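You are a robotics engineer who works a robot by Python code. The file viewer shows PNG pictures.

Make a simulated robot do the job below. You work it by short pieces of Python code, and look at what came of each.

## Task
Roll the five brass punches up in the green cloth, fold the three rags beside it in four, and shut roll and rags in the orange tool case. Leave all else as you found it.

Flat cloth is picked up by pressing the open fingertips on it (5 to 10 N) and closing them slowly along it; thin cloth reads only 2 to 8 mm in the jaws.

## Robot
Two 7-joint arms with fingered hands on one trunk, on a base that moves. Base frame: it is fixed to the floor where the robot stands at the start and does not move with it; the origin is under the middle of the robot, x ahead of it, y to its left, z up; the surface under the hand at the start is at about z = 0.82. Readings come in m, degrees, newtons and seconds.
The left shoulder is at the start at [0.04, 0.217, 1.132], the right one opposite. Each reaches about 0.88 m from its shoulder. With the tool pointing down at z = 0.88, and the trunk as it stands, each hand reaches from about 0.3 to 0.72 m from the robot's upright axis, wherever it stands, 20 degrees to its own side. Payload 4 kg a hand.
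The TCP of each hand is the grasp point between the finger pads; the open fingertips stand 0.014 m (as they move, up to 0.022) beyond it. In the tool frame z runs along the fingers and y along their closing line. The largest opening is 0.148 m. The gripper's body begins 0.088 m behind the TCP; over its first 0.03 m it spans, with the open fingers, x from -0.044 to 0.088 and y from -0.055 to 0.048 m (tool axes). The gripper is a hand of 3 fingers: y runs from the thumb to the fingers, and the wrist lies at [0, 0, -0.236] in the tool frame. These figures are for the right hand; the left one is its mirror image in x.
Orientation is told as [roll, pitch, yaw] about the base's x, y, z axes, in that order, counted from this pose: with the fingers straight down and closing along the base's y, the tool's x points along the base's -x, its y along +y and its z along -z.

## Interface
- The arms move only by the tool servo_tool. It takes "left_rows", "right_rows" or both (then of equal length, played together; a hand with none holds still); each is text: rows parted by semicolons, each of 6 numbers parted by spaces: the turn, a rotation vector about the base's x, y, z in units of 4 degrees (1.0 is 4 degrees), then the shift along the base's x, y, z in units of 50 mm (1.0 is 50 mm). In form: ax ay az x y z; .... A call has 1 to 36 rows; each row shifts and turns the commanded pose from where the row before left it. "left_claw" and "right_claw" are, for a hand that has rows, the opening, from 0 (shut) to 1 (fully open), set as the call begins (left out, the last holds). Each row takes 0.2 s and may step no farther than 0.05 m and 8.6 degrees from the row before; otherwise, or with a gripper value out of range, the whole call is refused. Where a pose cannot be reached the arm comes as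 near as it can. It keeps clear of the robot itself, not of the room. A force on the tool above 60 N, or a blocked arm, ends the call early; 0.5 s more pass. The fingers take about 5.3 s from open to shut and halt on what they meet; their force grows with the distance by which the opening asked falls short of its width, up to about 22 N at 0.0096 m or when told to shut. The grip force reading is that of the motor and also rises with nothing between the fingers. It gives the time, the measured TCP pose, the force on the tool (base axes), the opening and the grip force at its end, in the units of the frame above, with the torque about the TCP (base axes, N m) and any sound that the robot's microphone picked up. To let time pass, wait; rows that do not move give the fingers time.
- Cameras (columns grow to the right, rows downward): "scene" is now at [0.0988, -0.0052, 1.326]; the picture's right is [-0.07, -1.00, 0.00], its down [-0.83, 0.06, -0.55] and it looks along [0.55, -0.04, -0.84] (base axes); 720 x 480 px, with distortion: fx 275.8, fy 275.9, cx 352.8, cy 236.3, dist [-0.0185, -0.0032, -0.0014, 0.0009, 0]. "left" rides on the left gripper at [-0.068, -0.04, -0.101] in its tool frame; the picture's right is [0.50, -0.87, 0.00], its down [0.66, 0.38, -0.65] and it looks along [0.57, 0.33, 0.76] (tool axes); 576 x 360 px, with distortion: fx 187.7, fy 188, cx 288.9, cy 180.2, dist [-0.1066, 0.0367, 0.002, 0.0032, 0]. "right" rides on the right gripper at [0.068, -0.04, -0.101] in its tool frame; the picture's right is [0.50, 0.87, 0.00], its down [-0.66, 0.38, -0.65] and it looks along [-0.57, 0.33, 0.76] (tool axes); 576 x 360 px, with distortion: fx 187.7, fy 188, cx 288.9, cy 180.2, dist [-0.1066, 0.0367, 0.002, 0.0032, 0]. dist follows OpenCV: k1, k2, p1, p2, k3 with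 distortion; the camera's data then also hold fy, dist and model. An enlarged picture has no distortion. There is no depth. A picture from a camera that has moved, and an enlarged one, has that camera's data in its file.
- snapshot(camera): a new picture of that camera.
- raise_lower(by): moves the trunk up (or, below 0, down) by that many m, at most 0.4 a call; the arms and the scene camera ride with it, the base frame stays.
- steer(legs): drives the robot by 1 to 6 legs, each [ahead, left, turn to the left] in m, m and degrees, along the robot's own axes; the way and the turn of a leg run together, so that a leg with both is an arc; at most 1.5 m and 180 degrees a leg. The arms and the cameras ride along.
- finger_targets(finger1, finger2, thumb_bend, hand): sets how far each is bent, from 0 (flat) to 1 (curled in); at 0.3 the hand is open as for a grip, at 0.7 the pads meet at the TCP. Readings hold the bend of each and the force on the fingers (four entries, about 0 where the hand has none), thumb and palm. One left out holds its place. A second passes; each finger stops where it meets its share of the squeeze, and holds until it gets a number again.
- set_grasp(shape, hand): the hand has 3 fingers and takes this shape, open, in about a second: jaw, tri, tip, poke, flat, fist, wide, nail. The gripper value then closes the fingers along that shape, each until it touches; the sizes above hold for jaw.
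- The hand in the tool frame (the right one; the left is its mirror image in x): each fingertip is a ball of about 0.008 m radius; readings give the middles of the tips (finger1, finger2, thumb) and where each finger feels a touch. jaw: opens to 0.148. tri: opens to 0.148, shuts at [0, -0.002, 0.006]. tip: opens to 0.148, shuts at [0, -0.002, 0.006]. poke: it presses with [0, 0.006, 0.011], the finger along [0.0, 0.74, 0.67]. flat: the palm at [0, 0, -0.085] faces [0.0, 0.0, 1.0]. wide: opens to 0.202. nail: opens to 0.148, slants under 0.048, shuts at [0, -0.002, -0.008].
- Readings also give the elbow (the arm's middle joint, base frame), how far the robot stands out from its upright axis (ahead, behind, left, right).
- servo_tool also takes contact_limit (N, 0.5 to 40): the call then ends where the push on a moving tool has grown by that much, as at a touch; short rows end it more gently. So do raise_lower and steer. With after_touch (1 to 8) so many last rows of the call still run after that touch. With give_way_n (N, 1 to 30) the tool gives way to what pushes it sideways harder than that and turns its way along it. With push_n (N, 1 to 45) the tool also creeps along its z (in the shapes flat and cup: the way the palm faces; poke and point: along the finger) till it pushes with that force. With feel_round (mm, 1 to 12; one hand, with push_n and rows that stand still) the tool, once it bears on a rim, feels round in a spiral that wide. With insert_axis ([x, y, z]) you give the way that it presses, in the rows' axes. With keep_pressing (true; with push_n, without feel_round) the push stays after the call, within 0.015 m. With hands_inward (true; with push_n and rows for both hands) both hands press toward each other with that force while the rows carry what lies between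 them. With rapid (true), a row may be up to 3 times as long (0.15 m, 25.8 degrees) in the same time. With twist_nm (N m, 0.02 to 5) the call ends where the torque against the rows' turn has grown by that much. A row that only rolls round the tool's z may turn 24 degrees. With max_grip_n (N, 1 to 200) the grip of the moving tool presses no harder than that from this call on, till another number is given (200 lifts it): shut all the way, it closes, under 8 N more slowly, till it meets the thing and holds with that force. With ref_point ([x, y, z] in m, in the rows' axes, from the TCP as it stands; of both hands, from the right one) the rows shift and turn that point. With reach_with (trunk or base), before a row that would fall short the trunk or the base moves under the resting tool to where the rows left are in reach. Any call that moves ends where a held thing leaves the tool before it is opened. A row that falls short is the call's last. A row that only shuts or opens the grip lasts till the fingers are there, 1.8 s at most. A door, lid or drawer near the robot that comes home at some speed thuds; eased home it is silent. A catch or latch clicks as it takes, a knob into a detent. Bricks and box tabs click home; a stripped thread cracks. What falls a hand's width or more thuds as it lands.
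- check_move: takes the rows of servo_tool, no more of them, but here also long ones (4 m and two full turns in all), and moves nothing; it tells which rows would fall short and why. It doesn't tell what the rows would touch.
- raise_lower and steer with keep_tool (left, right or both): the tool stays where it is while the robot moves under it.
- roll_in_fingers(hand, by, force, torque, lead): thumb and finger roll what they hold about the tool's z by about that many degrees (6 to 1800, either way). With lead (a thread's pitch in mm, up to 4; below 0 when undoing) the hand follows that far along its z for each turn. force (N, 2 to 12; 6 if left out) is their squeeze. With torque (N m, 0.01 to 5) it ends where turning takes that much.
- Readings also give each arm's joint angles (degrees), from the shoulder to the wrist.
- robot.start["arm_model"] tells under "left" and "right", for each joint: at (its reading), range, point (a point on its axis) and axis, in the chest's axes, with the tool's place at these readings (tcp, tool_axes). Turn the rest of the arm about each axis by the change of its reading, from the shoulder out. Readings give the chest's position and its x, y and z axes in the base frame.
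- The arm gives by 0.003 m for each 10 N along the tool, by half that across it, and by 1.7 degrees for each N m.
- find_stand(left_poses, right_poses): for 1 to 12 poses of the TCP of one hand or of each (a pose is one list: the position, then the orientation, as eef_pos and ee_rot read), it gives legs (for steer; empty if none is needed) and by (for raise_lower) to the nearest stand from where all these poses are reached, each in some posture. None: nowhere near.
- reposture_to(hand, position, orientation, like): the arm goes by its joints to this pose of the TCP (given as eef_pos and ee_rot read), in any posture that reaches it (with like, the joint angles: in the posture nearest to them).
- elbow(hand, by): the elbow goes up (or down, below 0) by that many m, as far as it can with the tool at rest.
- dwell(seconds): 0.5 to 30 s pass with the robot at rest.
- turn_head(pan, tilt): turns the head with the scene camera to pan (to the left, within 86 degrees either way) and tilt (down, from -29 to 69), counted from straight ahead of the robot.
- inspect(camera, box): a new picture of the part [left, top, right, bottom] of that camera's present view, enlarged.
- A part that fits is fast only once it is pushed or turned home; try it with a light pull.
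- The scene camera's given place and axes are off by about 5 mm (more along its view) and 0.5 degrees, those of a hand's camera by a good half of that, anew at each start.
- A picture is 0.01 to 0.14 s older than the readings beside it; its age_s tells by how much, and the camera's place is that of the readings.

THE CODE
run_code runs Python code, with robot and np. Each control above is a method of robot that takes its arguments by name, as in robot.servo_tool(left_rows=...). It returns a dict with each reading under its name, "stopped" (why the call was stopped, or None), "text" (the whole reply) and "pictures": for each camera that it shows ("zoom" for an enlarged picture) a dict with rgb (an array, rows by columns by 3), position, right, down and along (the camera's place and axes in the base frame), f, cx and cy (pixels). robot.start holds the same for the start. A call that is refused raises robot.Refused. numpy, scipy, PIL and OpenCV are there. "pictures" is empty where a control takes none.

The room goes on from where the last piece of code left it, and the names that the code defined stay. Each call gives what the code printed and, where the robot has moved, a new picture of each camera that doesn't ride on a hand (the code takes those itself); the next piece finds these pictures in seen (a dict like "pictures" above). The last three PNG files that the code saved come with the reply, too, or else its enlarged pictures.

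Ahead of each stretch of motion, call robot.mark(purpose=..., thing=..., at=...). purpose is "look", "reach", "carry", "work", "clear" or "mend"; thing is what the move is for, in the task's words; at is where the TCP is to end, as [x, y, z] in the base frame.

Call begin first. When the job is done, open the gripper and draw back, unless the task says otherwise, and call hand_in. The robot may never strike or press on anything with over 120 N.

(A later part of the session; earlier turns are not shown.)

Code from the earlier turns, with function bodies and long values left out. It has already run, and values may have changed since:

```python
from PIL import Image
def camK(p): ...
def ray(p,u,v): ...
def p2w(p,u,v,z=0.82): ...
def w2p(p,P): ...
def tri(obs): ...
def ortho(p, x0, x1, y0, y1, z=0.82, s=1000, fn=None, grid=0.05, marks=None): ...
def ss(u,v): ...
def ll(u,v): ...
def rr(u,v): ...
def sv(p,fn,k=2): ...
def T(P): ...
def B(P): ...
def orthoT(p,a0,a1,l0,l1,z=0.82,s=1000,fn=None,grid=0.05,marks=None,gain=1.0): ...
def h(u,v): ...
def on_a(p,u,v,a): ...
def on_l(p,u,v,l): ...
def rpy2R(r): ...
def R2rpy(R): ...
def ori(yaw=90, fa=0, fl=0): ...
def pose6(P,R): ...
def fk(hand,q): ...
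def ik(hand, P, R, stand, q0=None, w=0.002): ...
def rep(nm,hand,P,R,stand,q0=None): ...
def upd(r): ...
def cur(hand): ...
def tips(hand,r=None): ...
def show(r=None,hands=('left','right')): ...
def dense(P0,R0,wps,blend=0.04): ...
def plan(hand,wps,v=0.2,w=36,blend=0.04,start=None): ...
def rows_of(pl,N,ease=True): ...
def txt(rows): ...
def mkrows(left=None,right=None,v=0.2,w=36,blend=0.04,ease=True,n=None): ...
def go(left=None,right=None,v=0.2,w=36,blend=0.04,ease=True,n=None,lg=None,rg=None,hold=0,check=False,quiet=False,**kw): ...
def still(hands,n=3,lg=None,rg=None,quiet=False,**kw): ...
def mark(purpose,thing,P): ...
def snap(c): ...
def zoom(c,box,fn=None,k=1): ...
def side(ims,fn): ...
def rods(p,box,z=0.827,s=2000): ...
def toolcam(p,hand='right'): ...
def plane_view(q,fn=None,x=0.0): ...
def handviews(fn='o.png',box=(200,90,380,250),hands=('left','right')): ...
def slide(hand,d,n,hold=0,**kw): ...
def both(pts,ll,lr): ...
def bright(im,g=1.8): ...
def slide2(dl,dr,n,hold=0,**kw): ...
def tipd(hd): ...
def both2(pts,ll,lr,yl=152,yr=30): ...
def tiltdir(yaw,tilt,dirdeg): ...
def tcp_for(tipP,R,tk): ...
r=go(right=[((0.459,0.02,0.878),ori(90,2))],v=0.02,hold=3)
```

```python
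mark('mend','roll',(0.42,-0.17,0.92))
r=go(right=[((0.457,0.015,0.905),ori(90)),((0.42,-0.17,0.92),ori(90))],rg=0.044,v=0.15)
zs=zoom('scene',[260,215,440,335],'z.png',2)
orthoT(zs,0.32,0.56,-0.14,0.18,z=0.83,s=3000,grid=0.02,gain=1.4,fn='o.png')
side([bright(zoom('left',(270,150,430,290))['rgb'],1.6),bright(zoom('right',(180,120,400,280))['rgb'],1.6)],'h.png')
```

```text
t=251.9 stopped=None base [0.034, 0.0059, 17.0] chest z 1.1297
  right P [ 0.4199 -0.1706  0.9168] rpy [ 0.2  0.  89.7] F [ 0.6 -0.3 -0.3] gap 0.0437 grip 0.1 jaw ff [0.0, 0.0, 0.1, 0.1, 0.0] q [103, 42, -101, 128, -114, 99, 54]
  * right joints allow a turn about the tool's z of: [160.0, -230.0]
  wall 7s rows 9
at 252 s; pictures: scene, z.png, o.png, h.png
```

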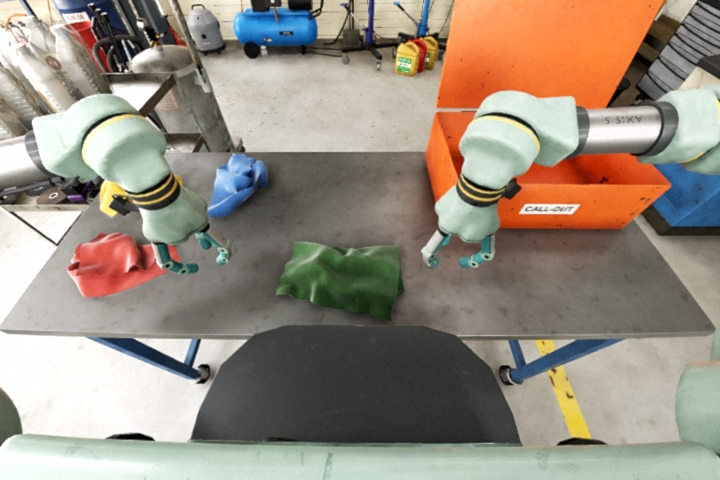

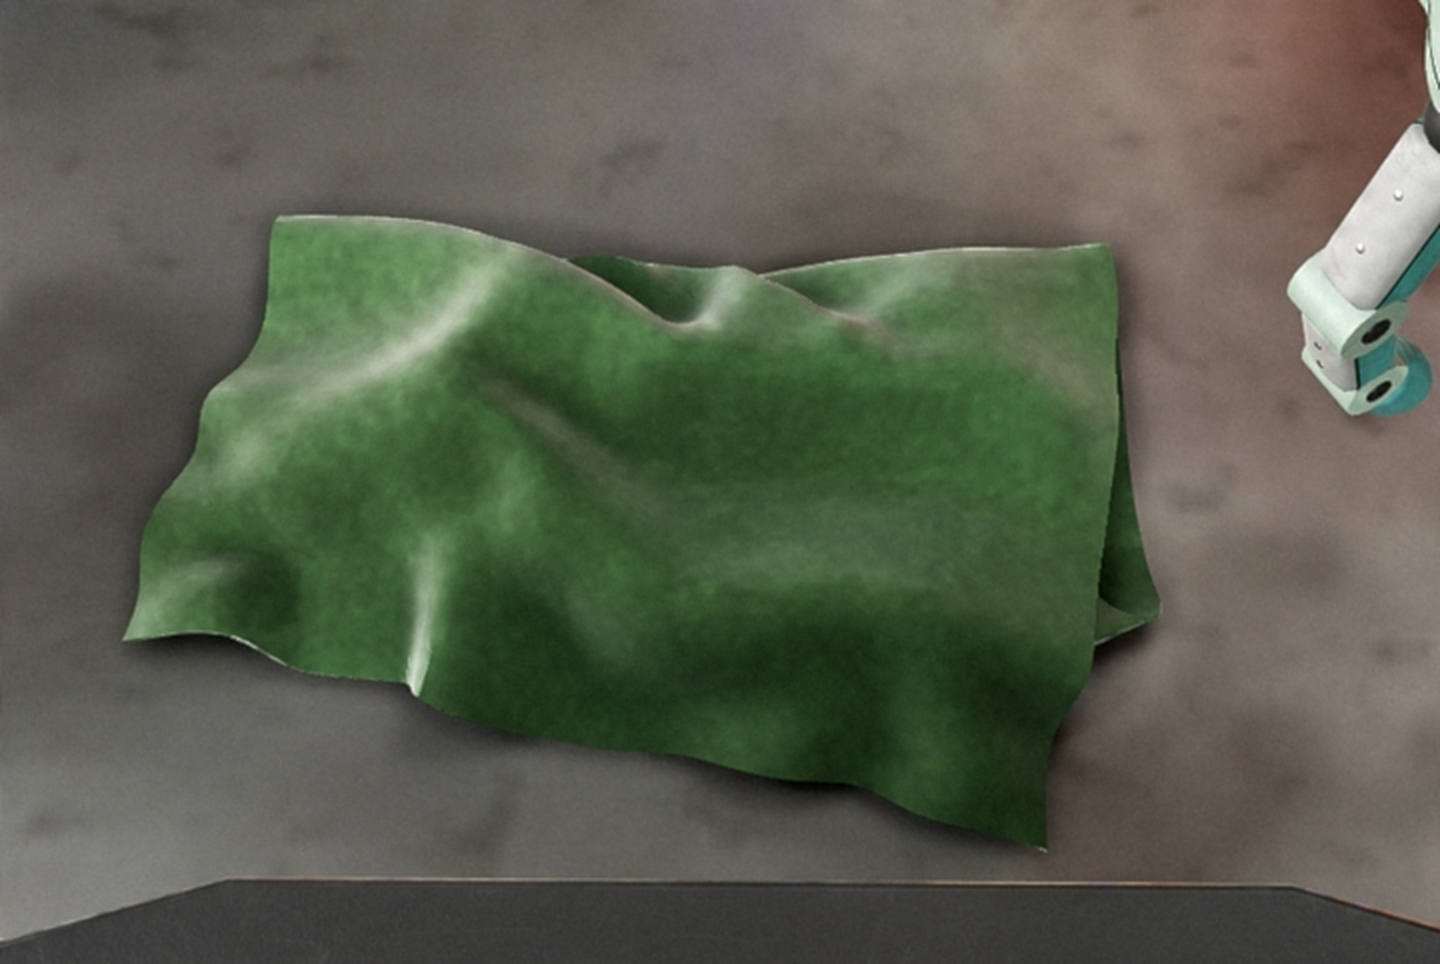

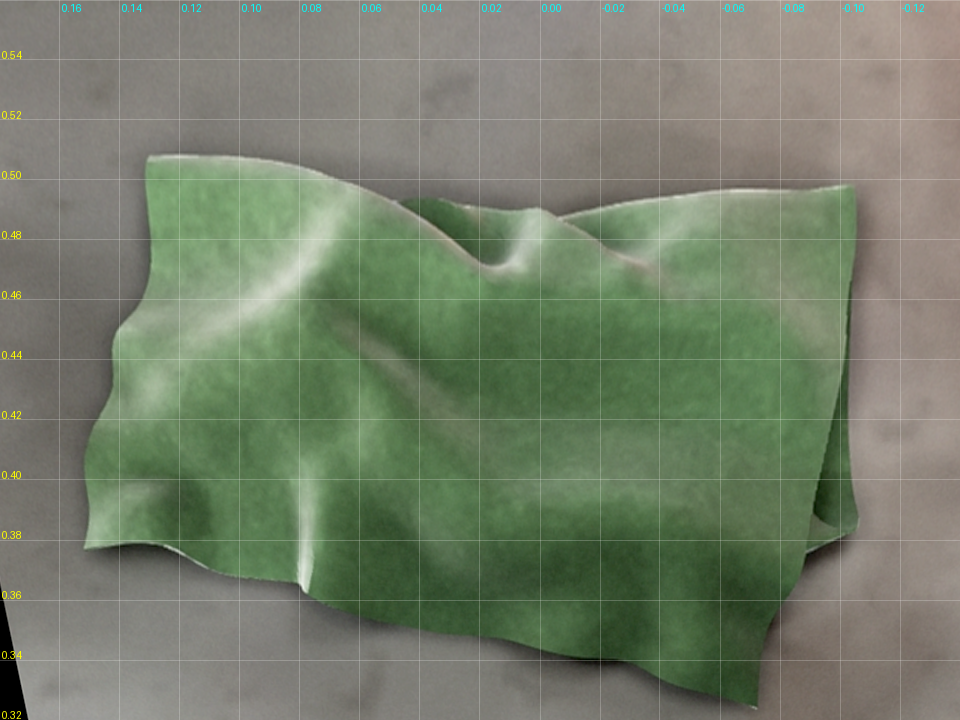

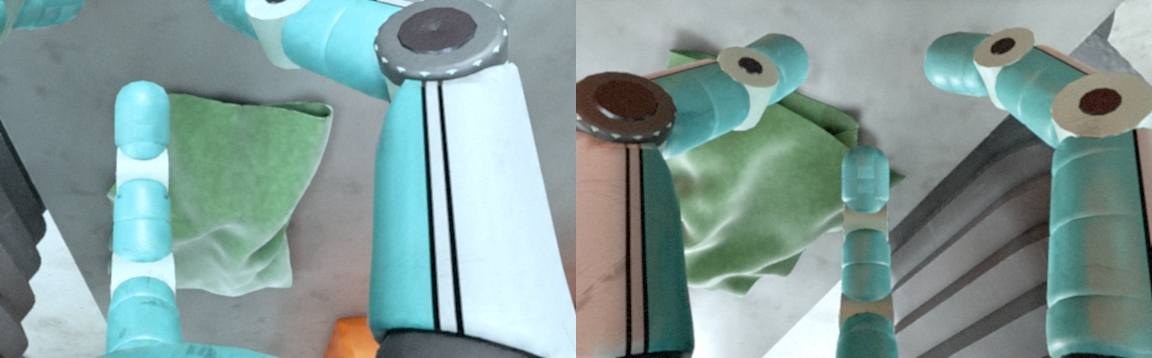

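```python
mark('mend','green cloth',(0.357,-0.043,0.838))
L=[((0.40,0.14,0.89),ori(88)),((0.395,0.115,0.858),ori(80))]
Rr=[((0.37,-0.07,0.89),ori(82)),((0.357,-0.042,0.858),ori(77))]
go(left=L,right=Rr,check=True)
r=go(left=L,right=Rr,lg=0.042,rg=0.038,v=0.15,blend=0.02)
Lp=snap('left');Rp=snap('right')
I1=orthoT(Lp,0.31,0.49,0.02,0.2,z=0.824,s=3500,grid=0.01,marks=tips('left'),gain=1.6);I2=orthoT(Rp,0.31,0.49,-0.13,0.05,z=0.824,s=3500,grid=0.01,marks=tips('right'),gain=1.6);side([I1,I2],'o.png');print(tips('left'),tips('right'))
```

```text
check 7 every row is in reach
left fingertips at the last pose, as now bent (base frame): [[0.328, 0.247, 0.852], [0.333, 0.199, 0.851], [0.372, 0.228, 0.852]]
right fingertips at the last pose, as now bent (base frame): [[0.341, 0.036, 0.852], [0.337, 0.088, 0.852], [0.384, 0.065, 0.852]]
t=254.1 stopped=None base [0.0339, 0.0059, 17.0] chest z 1.1297
  left P [0.3951 0.1149 0.8579] rpy [-0.1 -0.1 79.9] F [0.5 0.9 0.3] gap 0.0416 grip 0.0 jaw ff [0.0, 0.0, 0.0, 0.0, 0.1] q [89, 34, -96, 130, -128, 104, 54]
  right P [ 0.3566 -0.0423  0.8584] rpy [-0.1  0.2 77.5] F [ 0.5 -1.1  0.2] gap 0.0382 grip 0.0 jaw ff [0.0, 0.0, 0.1, 0.0, 0.0] q [91, 19, -98, 131, -126, 101, 94]
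  * left joints allow a turn about the tool's z of: [240.0, -150.0] | right joints allow a turn about the tool's z of: [110.0, -280.0]
  wall 4s rows 8
[[0.386  0.1412 0.8517]
 [0.3769 0.0917 0.8523]
 [0.4237 0.1102 0.852 ]] [[ 0.3385 -0.0631  0.8517]
 [ 0.3492 -0.0172  0.8524]
 [ 0.3838 -0.048   0.8522]]
at 254 s; pictures: scene, o.png
```

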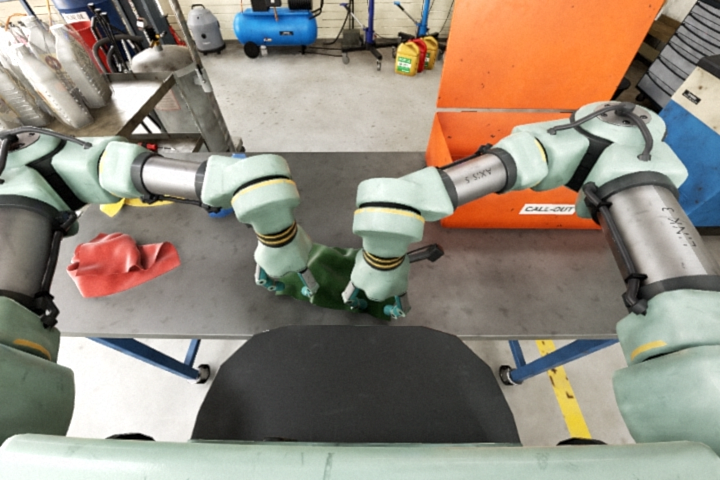

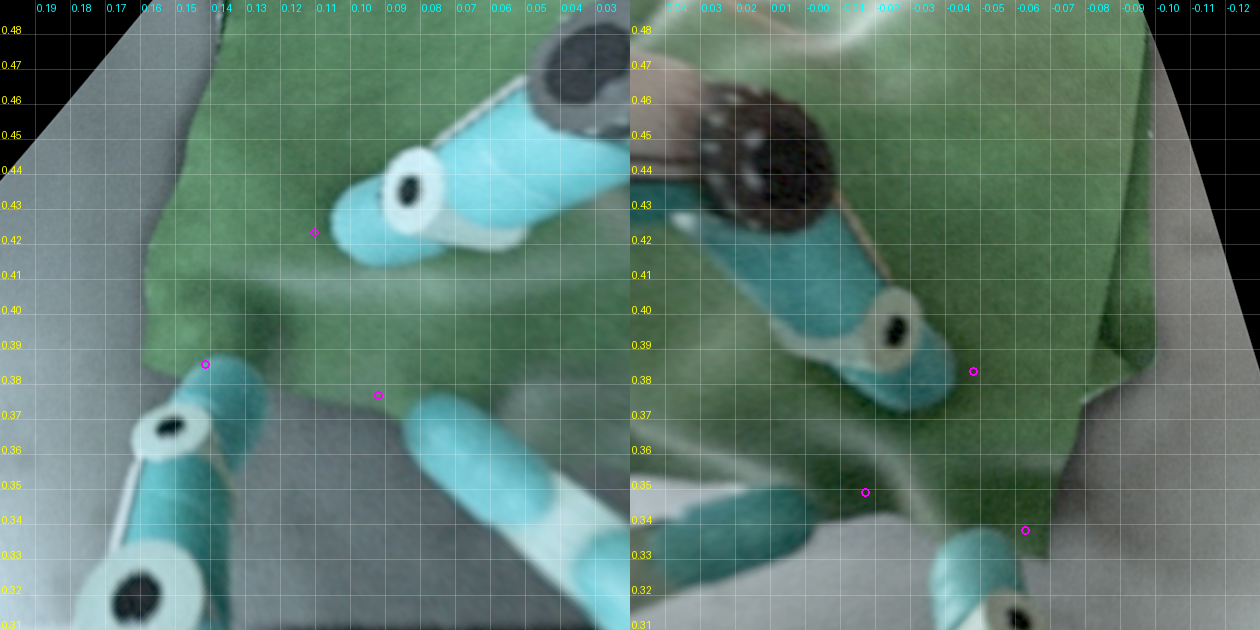

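```python
r=go(left=[((0.398,0.115,0.842),ori(80))],right=[((0.356,-0.039,0.847),ori(77))],v=0.05)
r=still(('left','right'),7,push_n=8);print(tips('left'),tips('right'))
handviews(box=(170,70,410,260))
```

```text
t=256.0 stopped=None base [0.034, 0.0059, 17.0] chest z 1.1296
  left P [0.3979 0.1156 0.8415] rpy [-0.1 -0.1 80. ] F [-0.4  0.5  1.2] gap 0.041 grip 0.0 jaw ff [0.1, 0.0, 0.1, 0.0, 0.1] q [87, 34, -97, 130, -130, 102, 54]
  right P [ 0.3568 -0.039   0.8472] rpy [ 0.  -0.2 77. ] F [ 1.3 -1.3  2.3] gap 0.038 grip 0.0 jaw ff [0.1, 0.0, 0.1, 0.0, 0.1] q [89, 18, -99, 130, -128, 100, 95]
  * left joints allow a turn about the tool's z of: [250.0, -150.0] | right joints allow a turn about the tool's z of: [110.0, -290.0]
  wall 13s rows 3
t=258.0 stopped=None base [0.034, 0.0059, 17.0] chest z 1.1297
  left P [0.3983 0.116  0.8367] rpy [-0.5 -0.1 80. ] F [-0.   0.5  6.9] gap 0.0403 grip 0.1 jaw ff [0.0, 0.0, 0.0, 0.0, 0.0] q [86, 34, -98, 129, -131, 102, 55]
  right P [ 0.3565 -0.0394  0.8402] rpy [ 0.  -0.1 76.5] F [ 1.7 -1.4  2.6] gap 0.0392 grip 0.1 jaw ff [0.0, 0.1, 0.0, 0.0, 0.0] q [88, 18, -100, 130, -129, 100, 95]
  * left joints allow a turn about the tool's z of: [250.0, -150.0] | right joints allow a turn about the tool's z of: [110.0, -290.0]
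[[0.3892 0.1423 0.8304]
 [0.3803 0.0928 0.831 ]
 [0.426  0.1118 0.8303]] [[ 0.338  -0.0599  0.8334]
 [ 0.3495 -0.0142  0.8343]
 [ 0.3829 -0.0461  0.8345]]
at 258 s; pictures: scene, o.png
```

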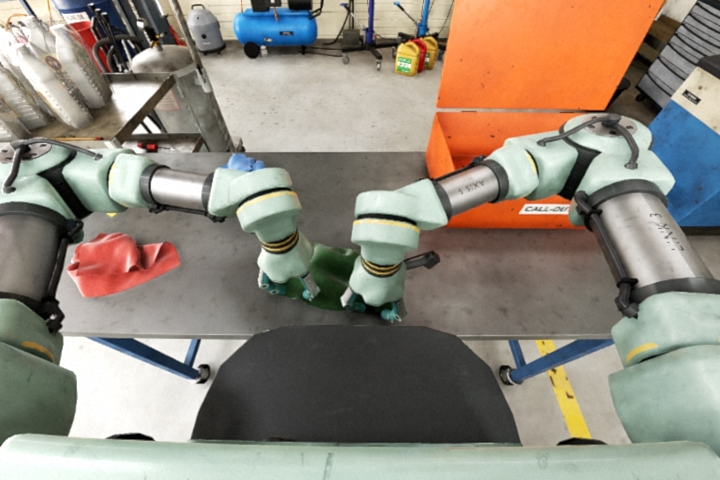

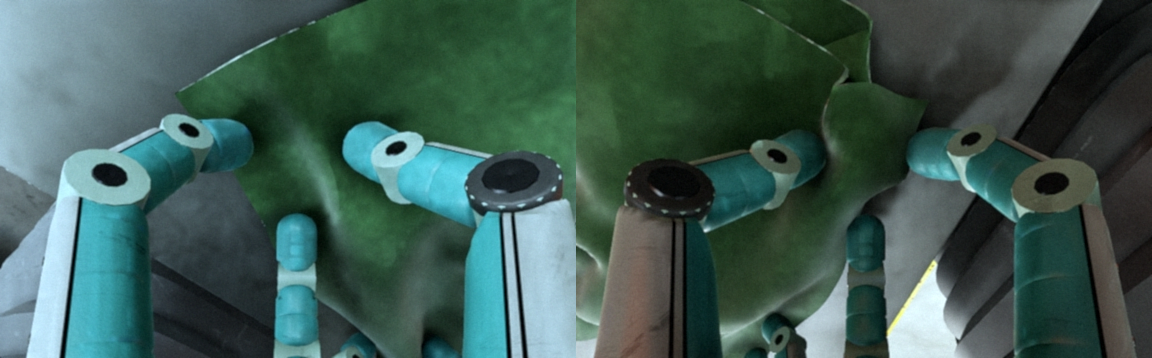

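```python
r=still('right',4,push_n=8);print(tips('right'))
r=slide2((0.010,-0.016,0),(0.015,0.008,0),8,hold=5,left_claw=0,right_claw=0,push_n=8,max_grip_n=200)
tipd('left');tipd('right')
handviews(box=(170,70,410,260))
```

```text
t=259.4 stopped=None base [0.034, 0.0058, 17.0] chest z 1.1297
  right P [ 0.3573 -0.0392  0.8377] rpy [-0.1 -0.2 76.5] F [ 1.1 -1.7  5.8] gap 0.0366 grip 0.1 jaw ff [0.1, 0.0, 0.0, 0.0, 0.0] q [88, 18, -100, 130, -129, 100, 95]
  * right joints allow a turn about the tool's z of: [110.0, -290.0]
[[ 0.3389 -0.0596  0.8308]
 [ 0.3493 -0.0139  0.8316]
 [ 0.3823 -0.0451  0.8319]]
t=262.1 stopped=None base [0.034, 0.0058, 17.0] chest z 1.1298
  left P [0.4073 0.0998 0.8351] rpy [-0.2 -0.1 80. ] F [-1.1  2.   8.5] gap 0.0135 grip 21.5 jaw ff [0.0, 0.0, 0.0, 0.0, 0.0] q [86, 31, -97, 126, -130, 102, 54]
  right P [ 0.3706 -0.0308  0.8339] rpy [ 0.  -0.1 76.5] F [-1.7 -2.2  8.4] gap 0.0229 grip 22.7 jaw ff [0.0, 0.1, 0.0, 0.0, 0.0] q [88, 18, -100, 126, -129, 99, 93]
  * left joints allow a turn about the tool's z of: [240.0, -150.0] | right joints allow a turn about the tool's z of: [110.0, -280.0]
left tip dist [0.0102, 0.0146, 0.017] mid [0.4086 0.0992 0.8325]
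right tip dist [0.0151, 0.0191, 0.0274] mid [ 0.3735 -0.0319  0.832 ]
at 262 s; pictures: scene, o.png
```

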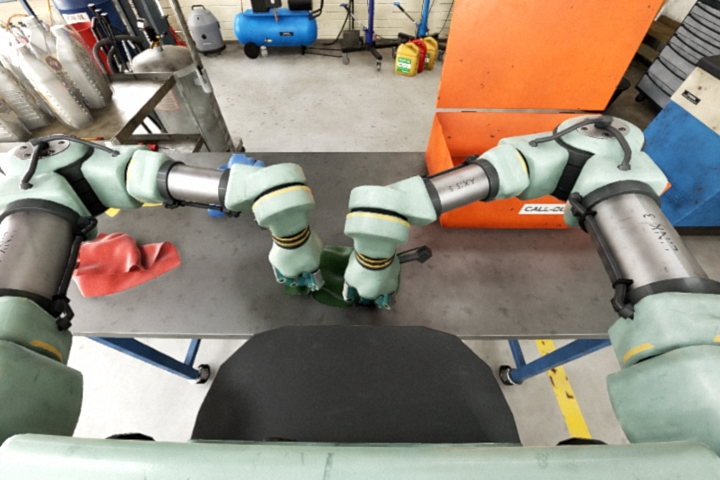

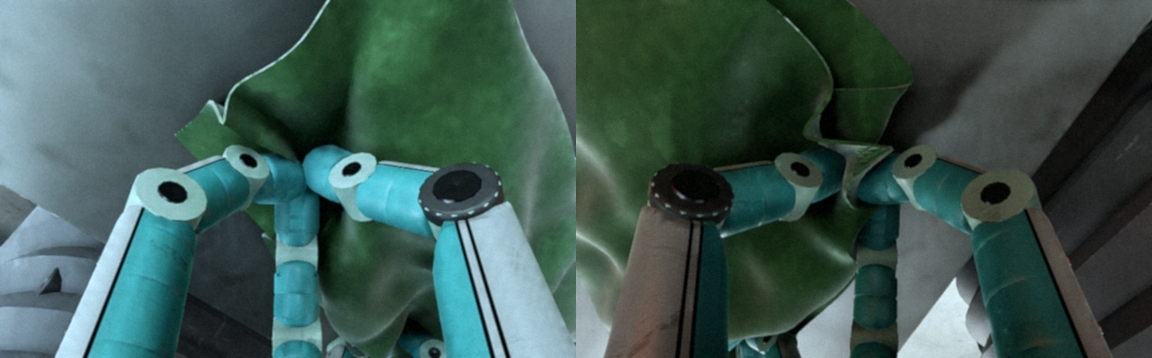

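```python
r=go(left=[((0.411,0.098,0.855),ori(82)),((0.422,0.098,0.88),ori(84))],right=[((0.374,-0.032,0.855),ori(78)),((0.39,-0.034,0.88),ori(82))],v=0.04,hold=2)
tipd('left');tipd('right')
side([bright(snap(c)['rgb'],1.4) for c in ('left','right')],'h.png');zoom('scene',[260,215,440,335],'z.png',2)
```

```text
t=264.5 stopped=None base [0.0339, 0.0059, 17.0] chest z 1.1297
  left P [0.4227 0.0974 0.8777] rpy [ 0.1  0.3 83.6] F [0.4 0.5 0.7] gap 0.0133 grip 21.7 jaw ff [0.0, 0.0, 0.1, 0.0, 0.0] q [90, 31, -94, 124, -125, 105, 53]
  right P [ 0.3904 -0.0339  0.8774] rpy [ 0.3  0.  82.2] F [ 0.  -0.3 -2.1] gap 0.0226 grip 22.4 jaw ff [0.0, 0.0, 0.0, 0.0, 0.1] q [94, 19, -97, 124, -121, 100, 82]
  * left joints allow a turn about the tool's z of: [240.0, -150.0] | right joints allow a turn about the tool's z of: [120.0, -260.0]
  wall 18s rows 11
left tip dist [0.0102, 0.0146, 0.017] mid [0.424  0.0968 0.8751]
right tip dist [0.015, 0.0181, 0.0274] mid [ 0.3936 -0.0345  0.8755]
at 265 s; pictures: scene, h.png, z.png
```

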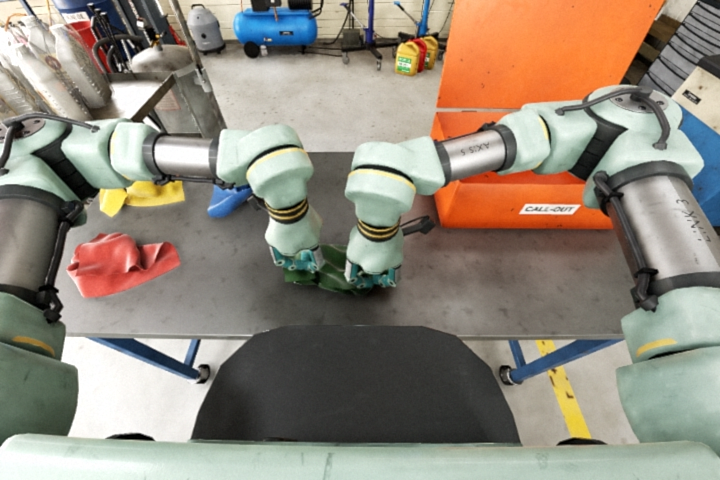

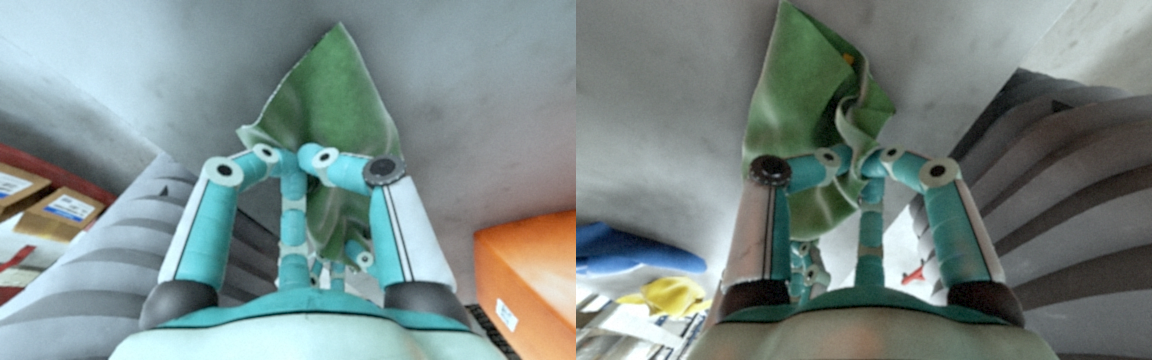

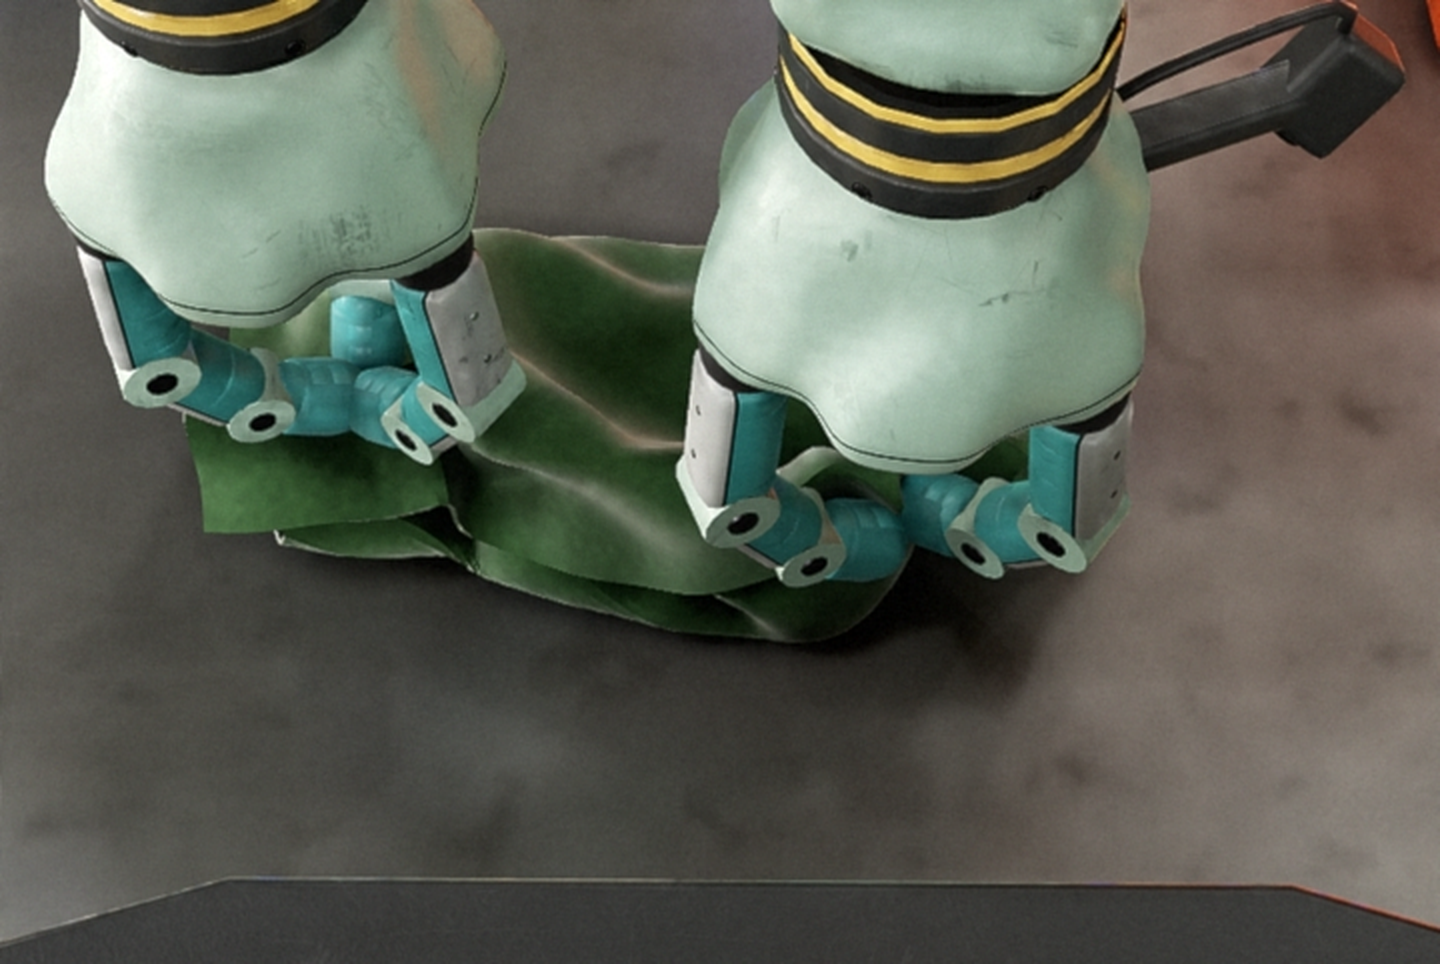

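```python
r=go(right=[((0.405,-0.036,0.846),ori(88))],v=0.05,contact_limit=6)
r=still('right',5,rg=0.04)
r=go(left=[((0.45,0.095,0.92),ori(88)),((0.51,0.10,0.945),ori(90))],right=[((0.40,-0.04,0.885),ori(90)),((0.385,-0.11,0.90),ori(90))],v=0.09,blend=0.02,hold=1)
tipd('left')
side([bright(snap(c)['rgb'],1.4) for c in ('left','right')],'h.png');zoom('scene',[250,190,450,335],'z.png',2)
```

```text
t=266.6 stopped=None base [0.0339, 0.0059, 17.0] chest z 1.1297
  right P [ 0.4052 -0.036   0.8467] rpy [-0.3  0.1 87.8] F [-0.9 -0.3  1.5] gap 0.0224 grip 21.8 jaw ff [0.1, 0.0, 0.0, 0.1, 0.0] q [92, 19, -101, 121, -124, 96, 75]
  * right joints allow a turn about the tool's z of: [130.0, -260.0]
  wall 16s rows 5
t=268.8 stopped=None base [0.034, 0.0059, 17.0] chest z 1.1297
  right P [ 0.4053 -0.0365  0.846 ] rpy [-0.3  0.  87.9] F [-0.  -0.4  0.2] gap 0.0332 grip 0.8 jaw ff [0.1, 0.1, 0.1, 0.0, 0.1] q [92, 19, -101, 121, -124, 96, 75]
  * right joints allow a turn about the tool's z of: [130.0, -260.0]
t=271.7 stopped=None base [0.034, 0.0059, 17.0] chest z 1.1297
  left P [0.5097 0.099  0.9453] rpy [ 0.  -0.1 90.3] F [ 0.3  0.4 -0.1] gap 0.0133 grip 22.2 jaw ff [0.1, 0.0, 0.1, 0.0, 0.0] q [99, 28, -92, 104, -118, 109, 41]
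  right P [ 0.3853 -0.1096  0.9001] rpy [ 0.3  0.1 89.9] F [ 0.1 -0.  -0.4] gap 0.039 grip 0.1 jaw ff [0.0, 0.0, 0.1, 0.1, 0.0] q [98, 32, -98, 132, -118, 99, 69]
  * left joints allow a turn about the tool's z of: [210.0, -160.0] | right joints allow a turn about the tool's z of: [140.0, -250.0]
  wall 13s rows 10
left tip dist [0.0102, 0.0146, 0.017] mid [0.511  0.0986 0.9427]
at 272 s; pictures: scene, h.png, z.png
```

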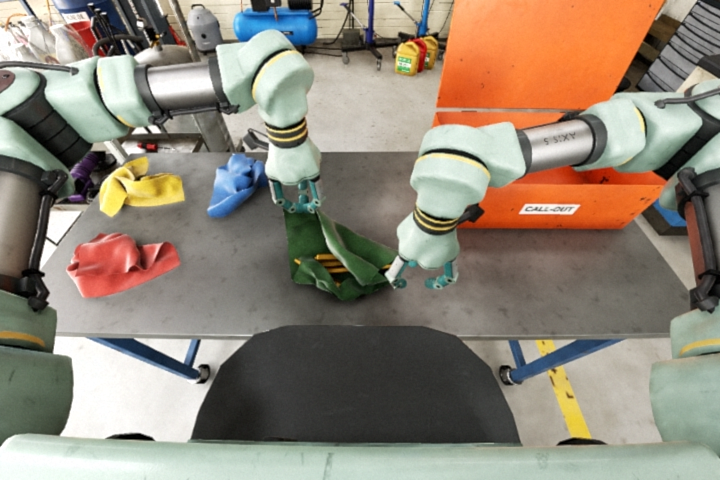

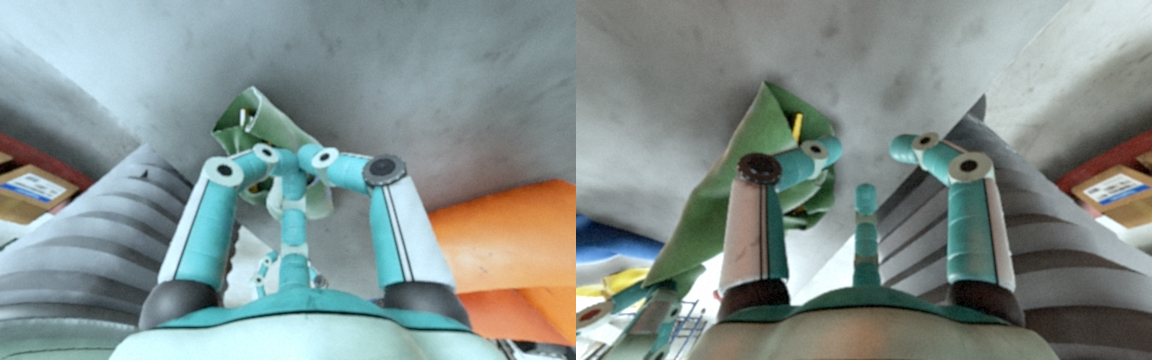

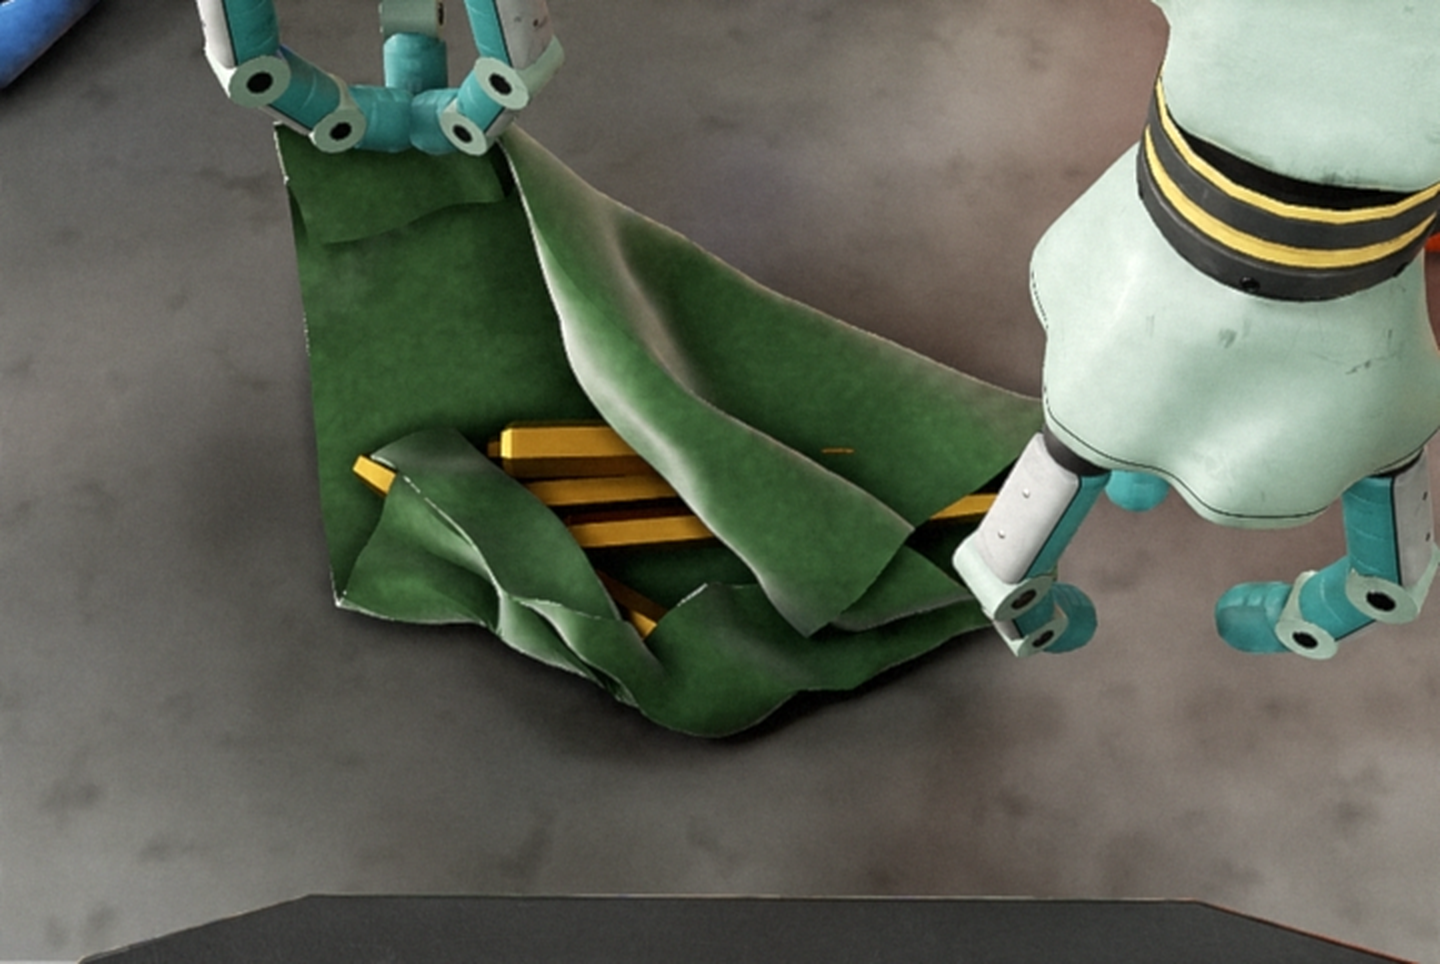

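```python
mark('mend','green cloth',(0.635,0.105,0.845))
r=go(left=[((0.57,0.095,0.925),ori(90,-5)),((0.625,0.095,0.875),ori(90,-8))],v=0.09,blend=0.03,hold=2)
tipd('left')
side([bright(snap(c)['rgb'],1.4) for c in ('left','right')],'h.png');zs=zoom('scene',[250,170,450,335],'z.png',2)
```

```text
t=274.5 stopped=None base [0.0339, 0.0059, 17.0] chest z 1.1297
  left P [0.6251 0.0952 0.8744] rpy [ 7.7 -0.1 89.9] F [-1.1  0.3  0. ] gap 0.0132 grip 21.8 jaw ff [0.0, 0.0, 0.1, 0.0, 0.0] q [92, 13, -100, 59, -112, 108, 10]
  * left joints allow a turn about the tool's z of: [180.0, -170.0]
  wall 17s rows 12
left tip dist [0.0102, 0.0146, 0.017] mid [0.6261 0.0948 0.8716]
at 275 s; pictures: scene, h.png, z.png
```

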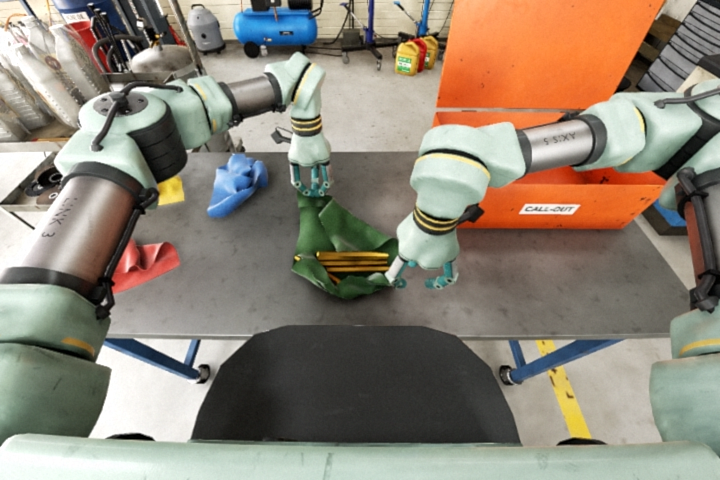

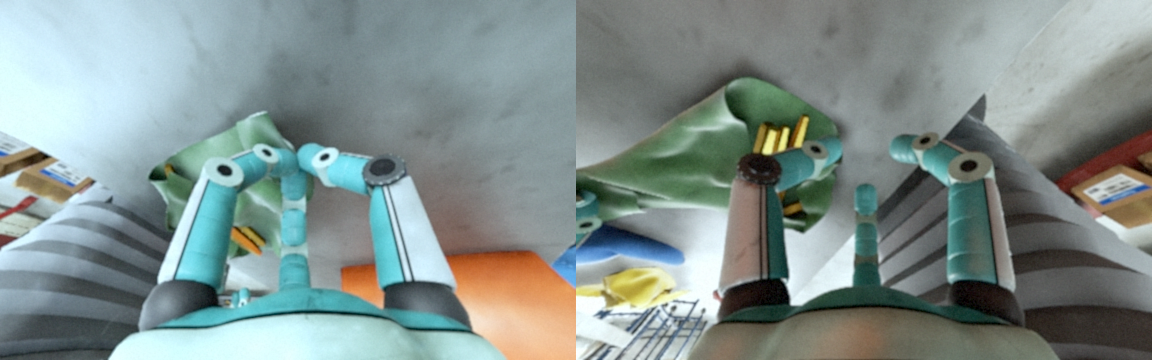

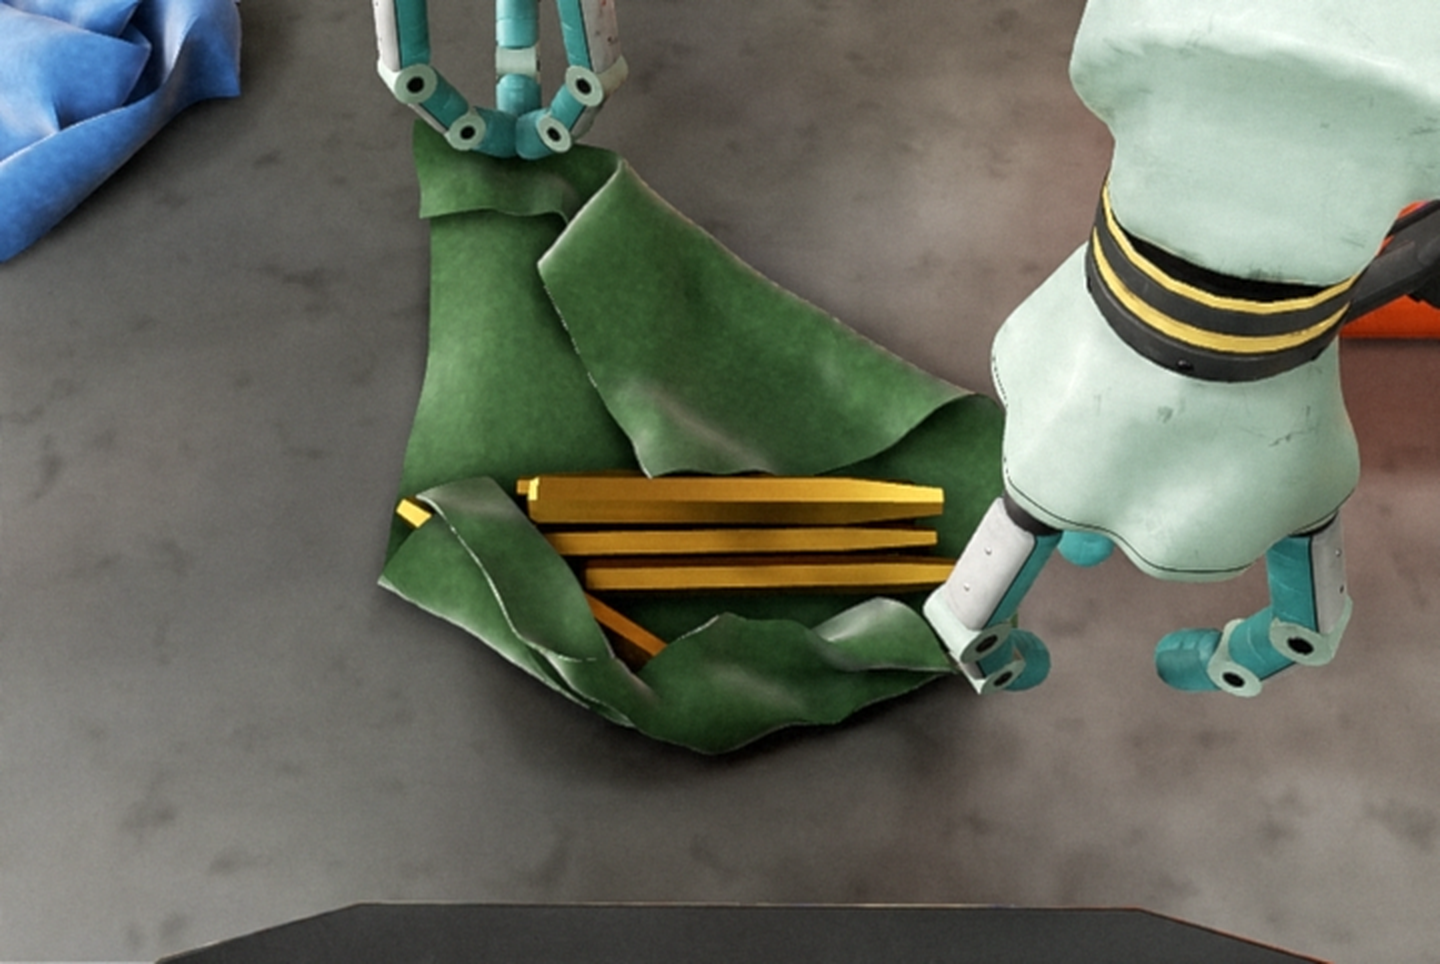

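```python
show()
p=snap('scene')
sv(p,'/tmp/s.png',2)
z=zoom('scene',[230,170,470,330],'/tmp/z.png',1)
print(z['rgb'].shape)
import inspect as _i
```

```text
t=274.5 stopped=None base [0.0339, 0.0059, 17.0] chest z 1.1297
  left P [0.6251 0.0952 0.8744] rpy [ 7.7 -0.1 89.9] F [-1.1  0.3  0. ] gap 0.0132 grip 21.8 jaw ff [0.0, 0.0, 0.1, 0.0, 0.0] q [92, 13, -100, 59, -112, 108, 10]
  right P [ 0.3852 -0.1097  0.9   ] rpy [ 0.3  0.  89.9] F [-0.   0.2 -0.2] gap 0.039 grip 0.1 jaw ff [0.0, 0.0, 0.0, 0.1, 0.0] q [98, 32, -98, 132, -118, 99, 69]
  * left joints allow a turn about the tool's z of: [180.0, -170.0]
(482, 720, 3)
at 275 s; pictures: s.png, z.png
```

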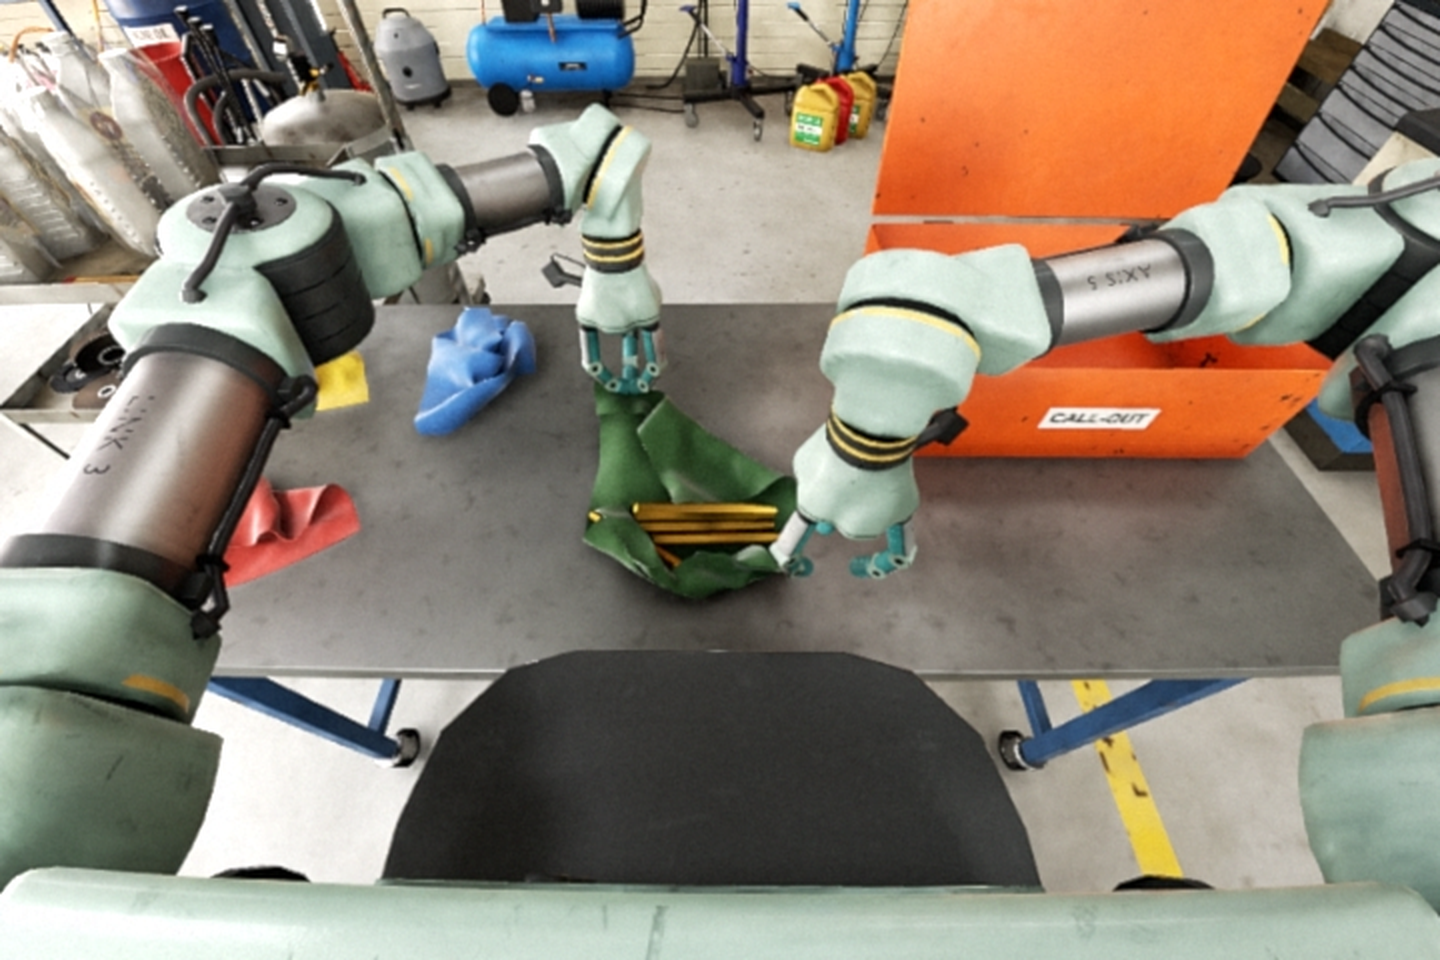

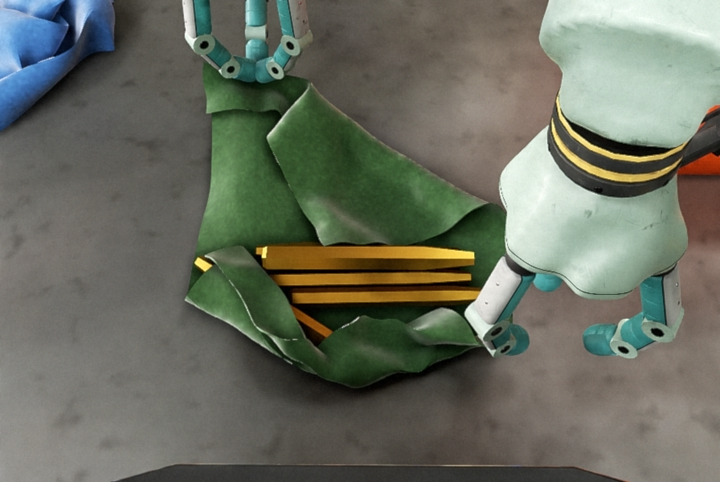

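```python
z=zoom('scene',[280,180,420,310])
I=orthoT(z,0.33,0.70,-0.18,0.20,z=0.83,s=2500,fn='/tmp/o.png',grid=0.05,gain=1.5)
pl=snap('left'); pr=snap('right')
side([Image.fromarray(bright(pl['rgb'],1.4)).resize((1152,720),Image.BICUBIC)],'/tmp/l.png')
side([Image.fromarray(bright(pr['rgb'],1.4)).resize((1152,720),Image.BICUBIC)],'/tmp/r.png')
```

```text
Traceback (most recent call last):
  File "code74", line 4, in <module>
    side([Image.fromarray(bright(pl['rgb'],1.4)).resize((1152,720),Image.BICUBIC)],'/tmp/l.png')
          ~~~~~~~~~~~~~~~^^^^^^^^^^^^^^^^^^^^^^^
TypeError: a bytes-like object is required, not 'Image'
at 275 s; pictures: o.png
```

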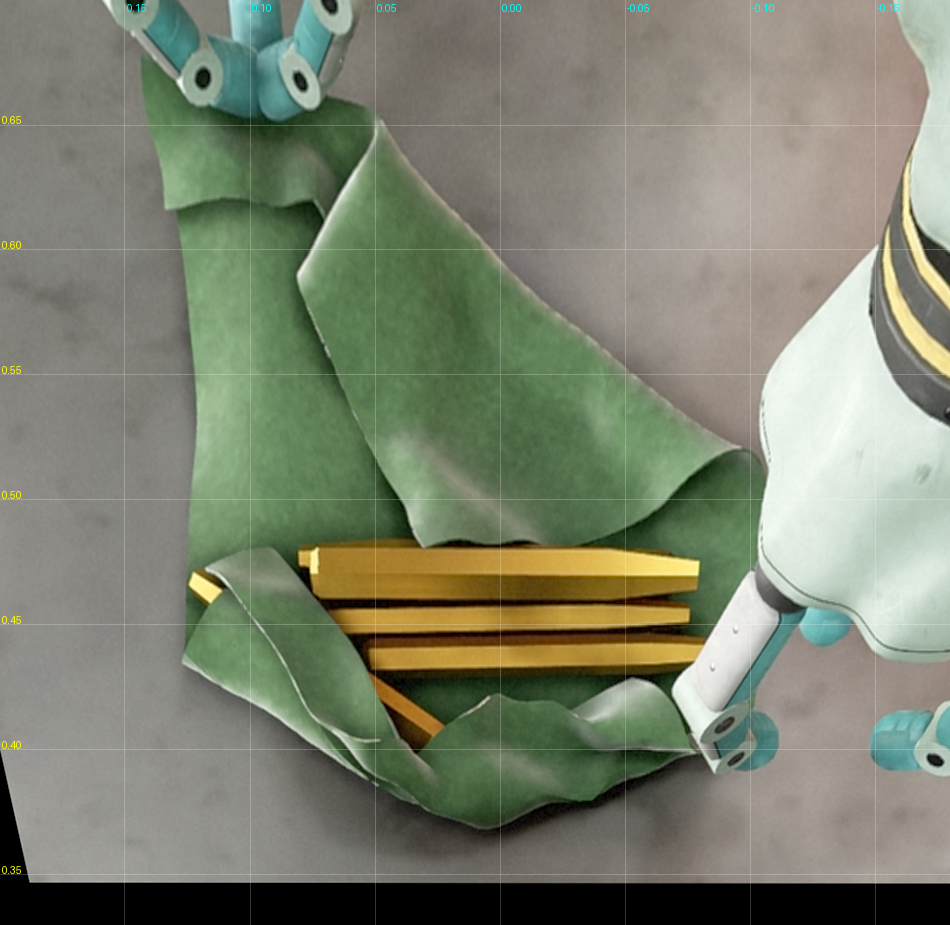

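```python
bright(pl['rgb'],1.4).resize((1152,720),Image.BICUBIC).save('/tmp/l.png')
bright(pr['rgb'],1.4).resize((1152,720),Image.BICUBIC).save('/tmp/r.png')
zr=zoom('right',[170,30,420,200])
bright(zr['rgb'],1.5).resize((1260,int(1260*zr['rgb'].shape[0]/zr['rgb'].shape[1])),Image.BICUBIC).save('/tmp/rz.png')
```

```text
at 275 s; pictures: l.png, r.png, rz.png
```

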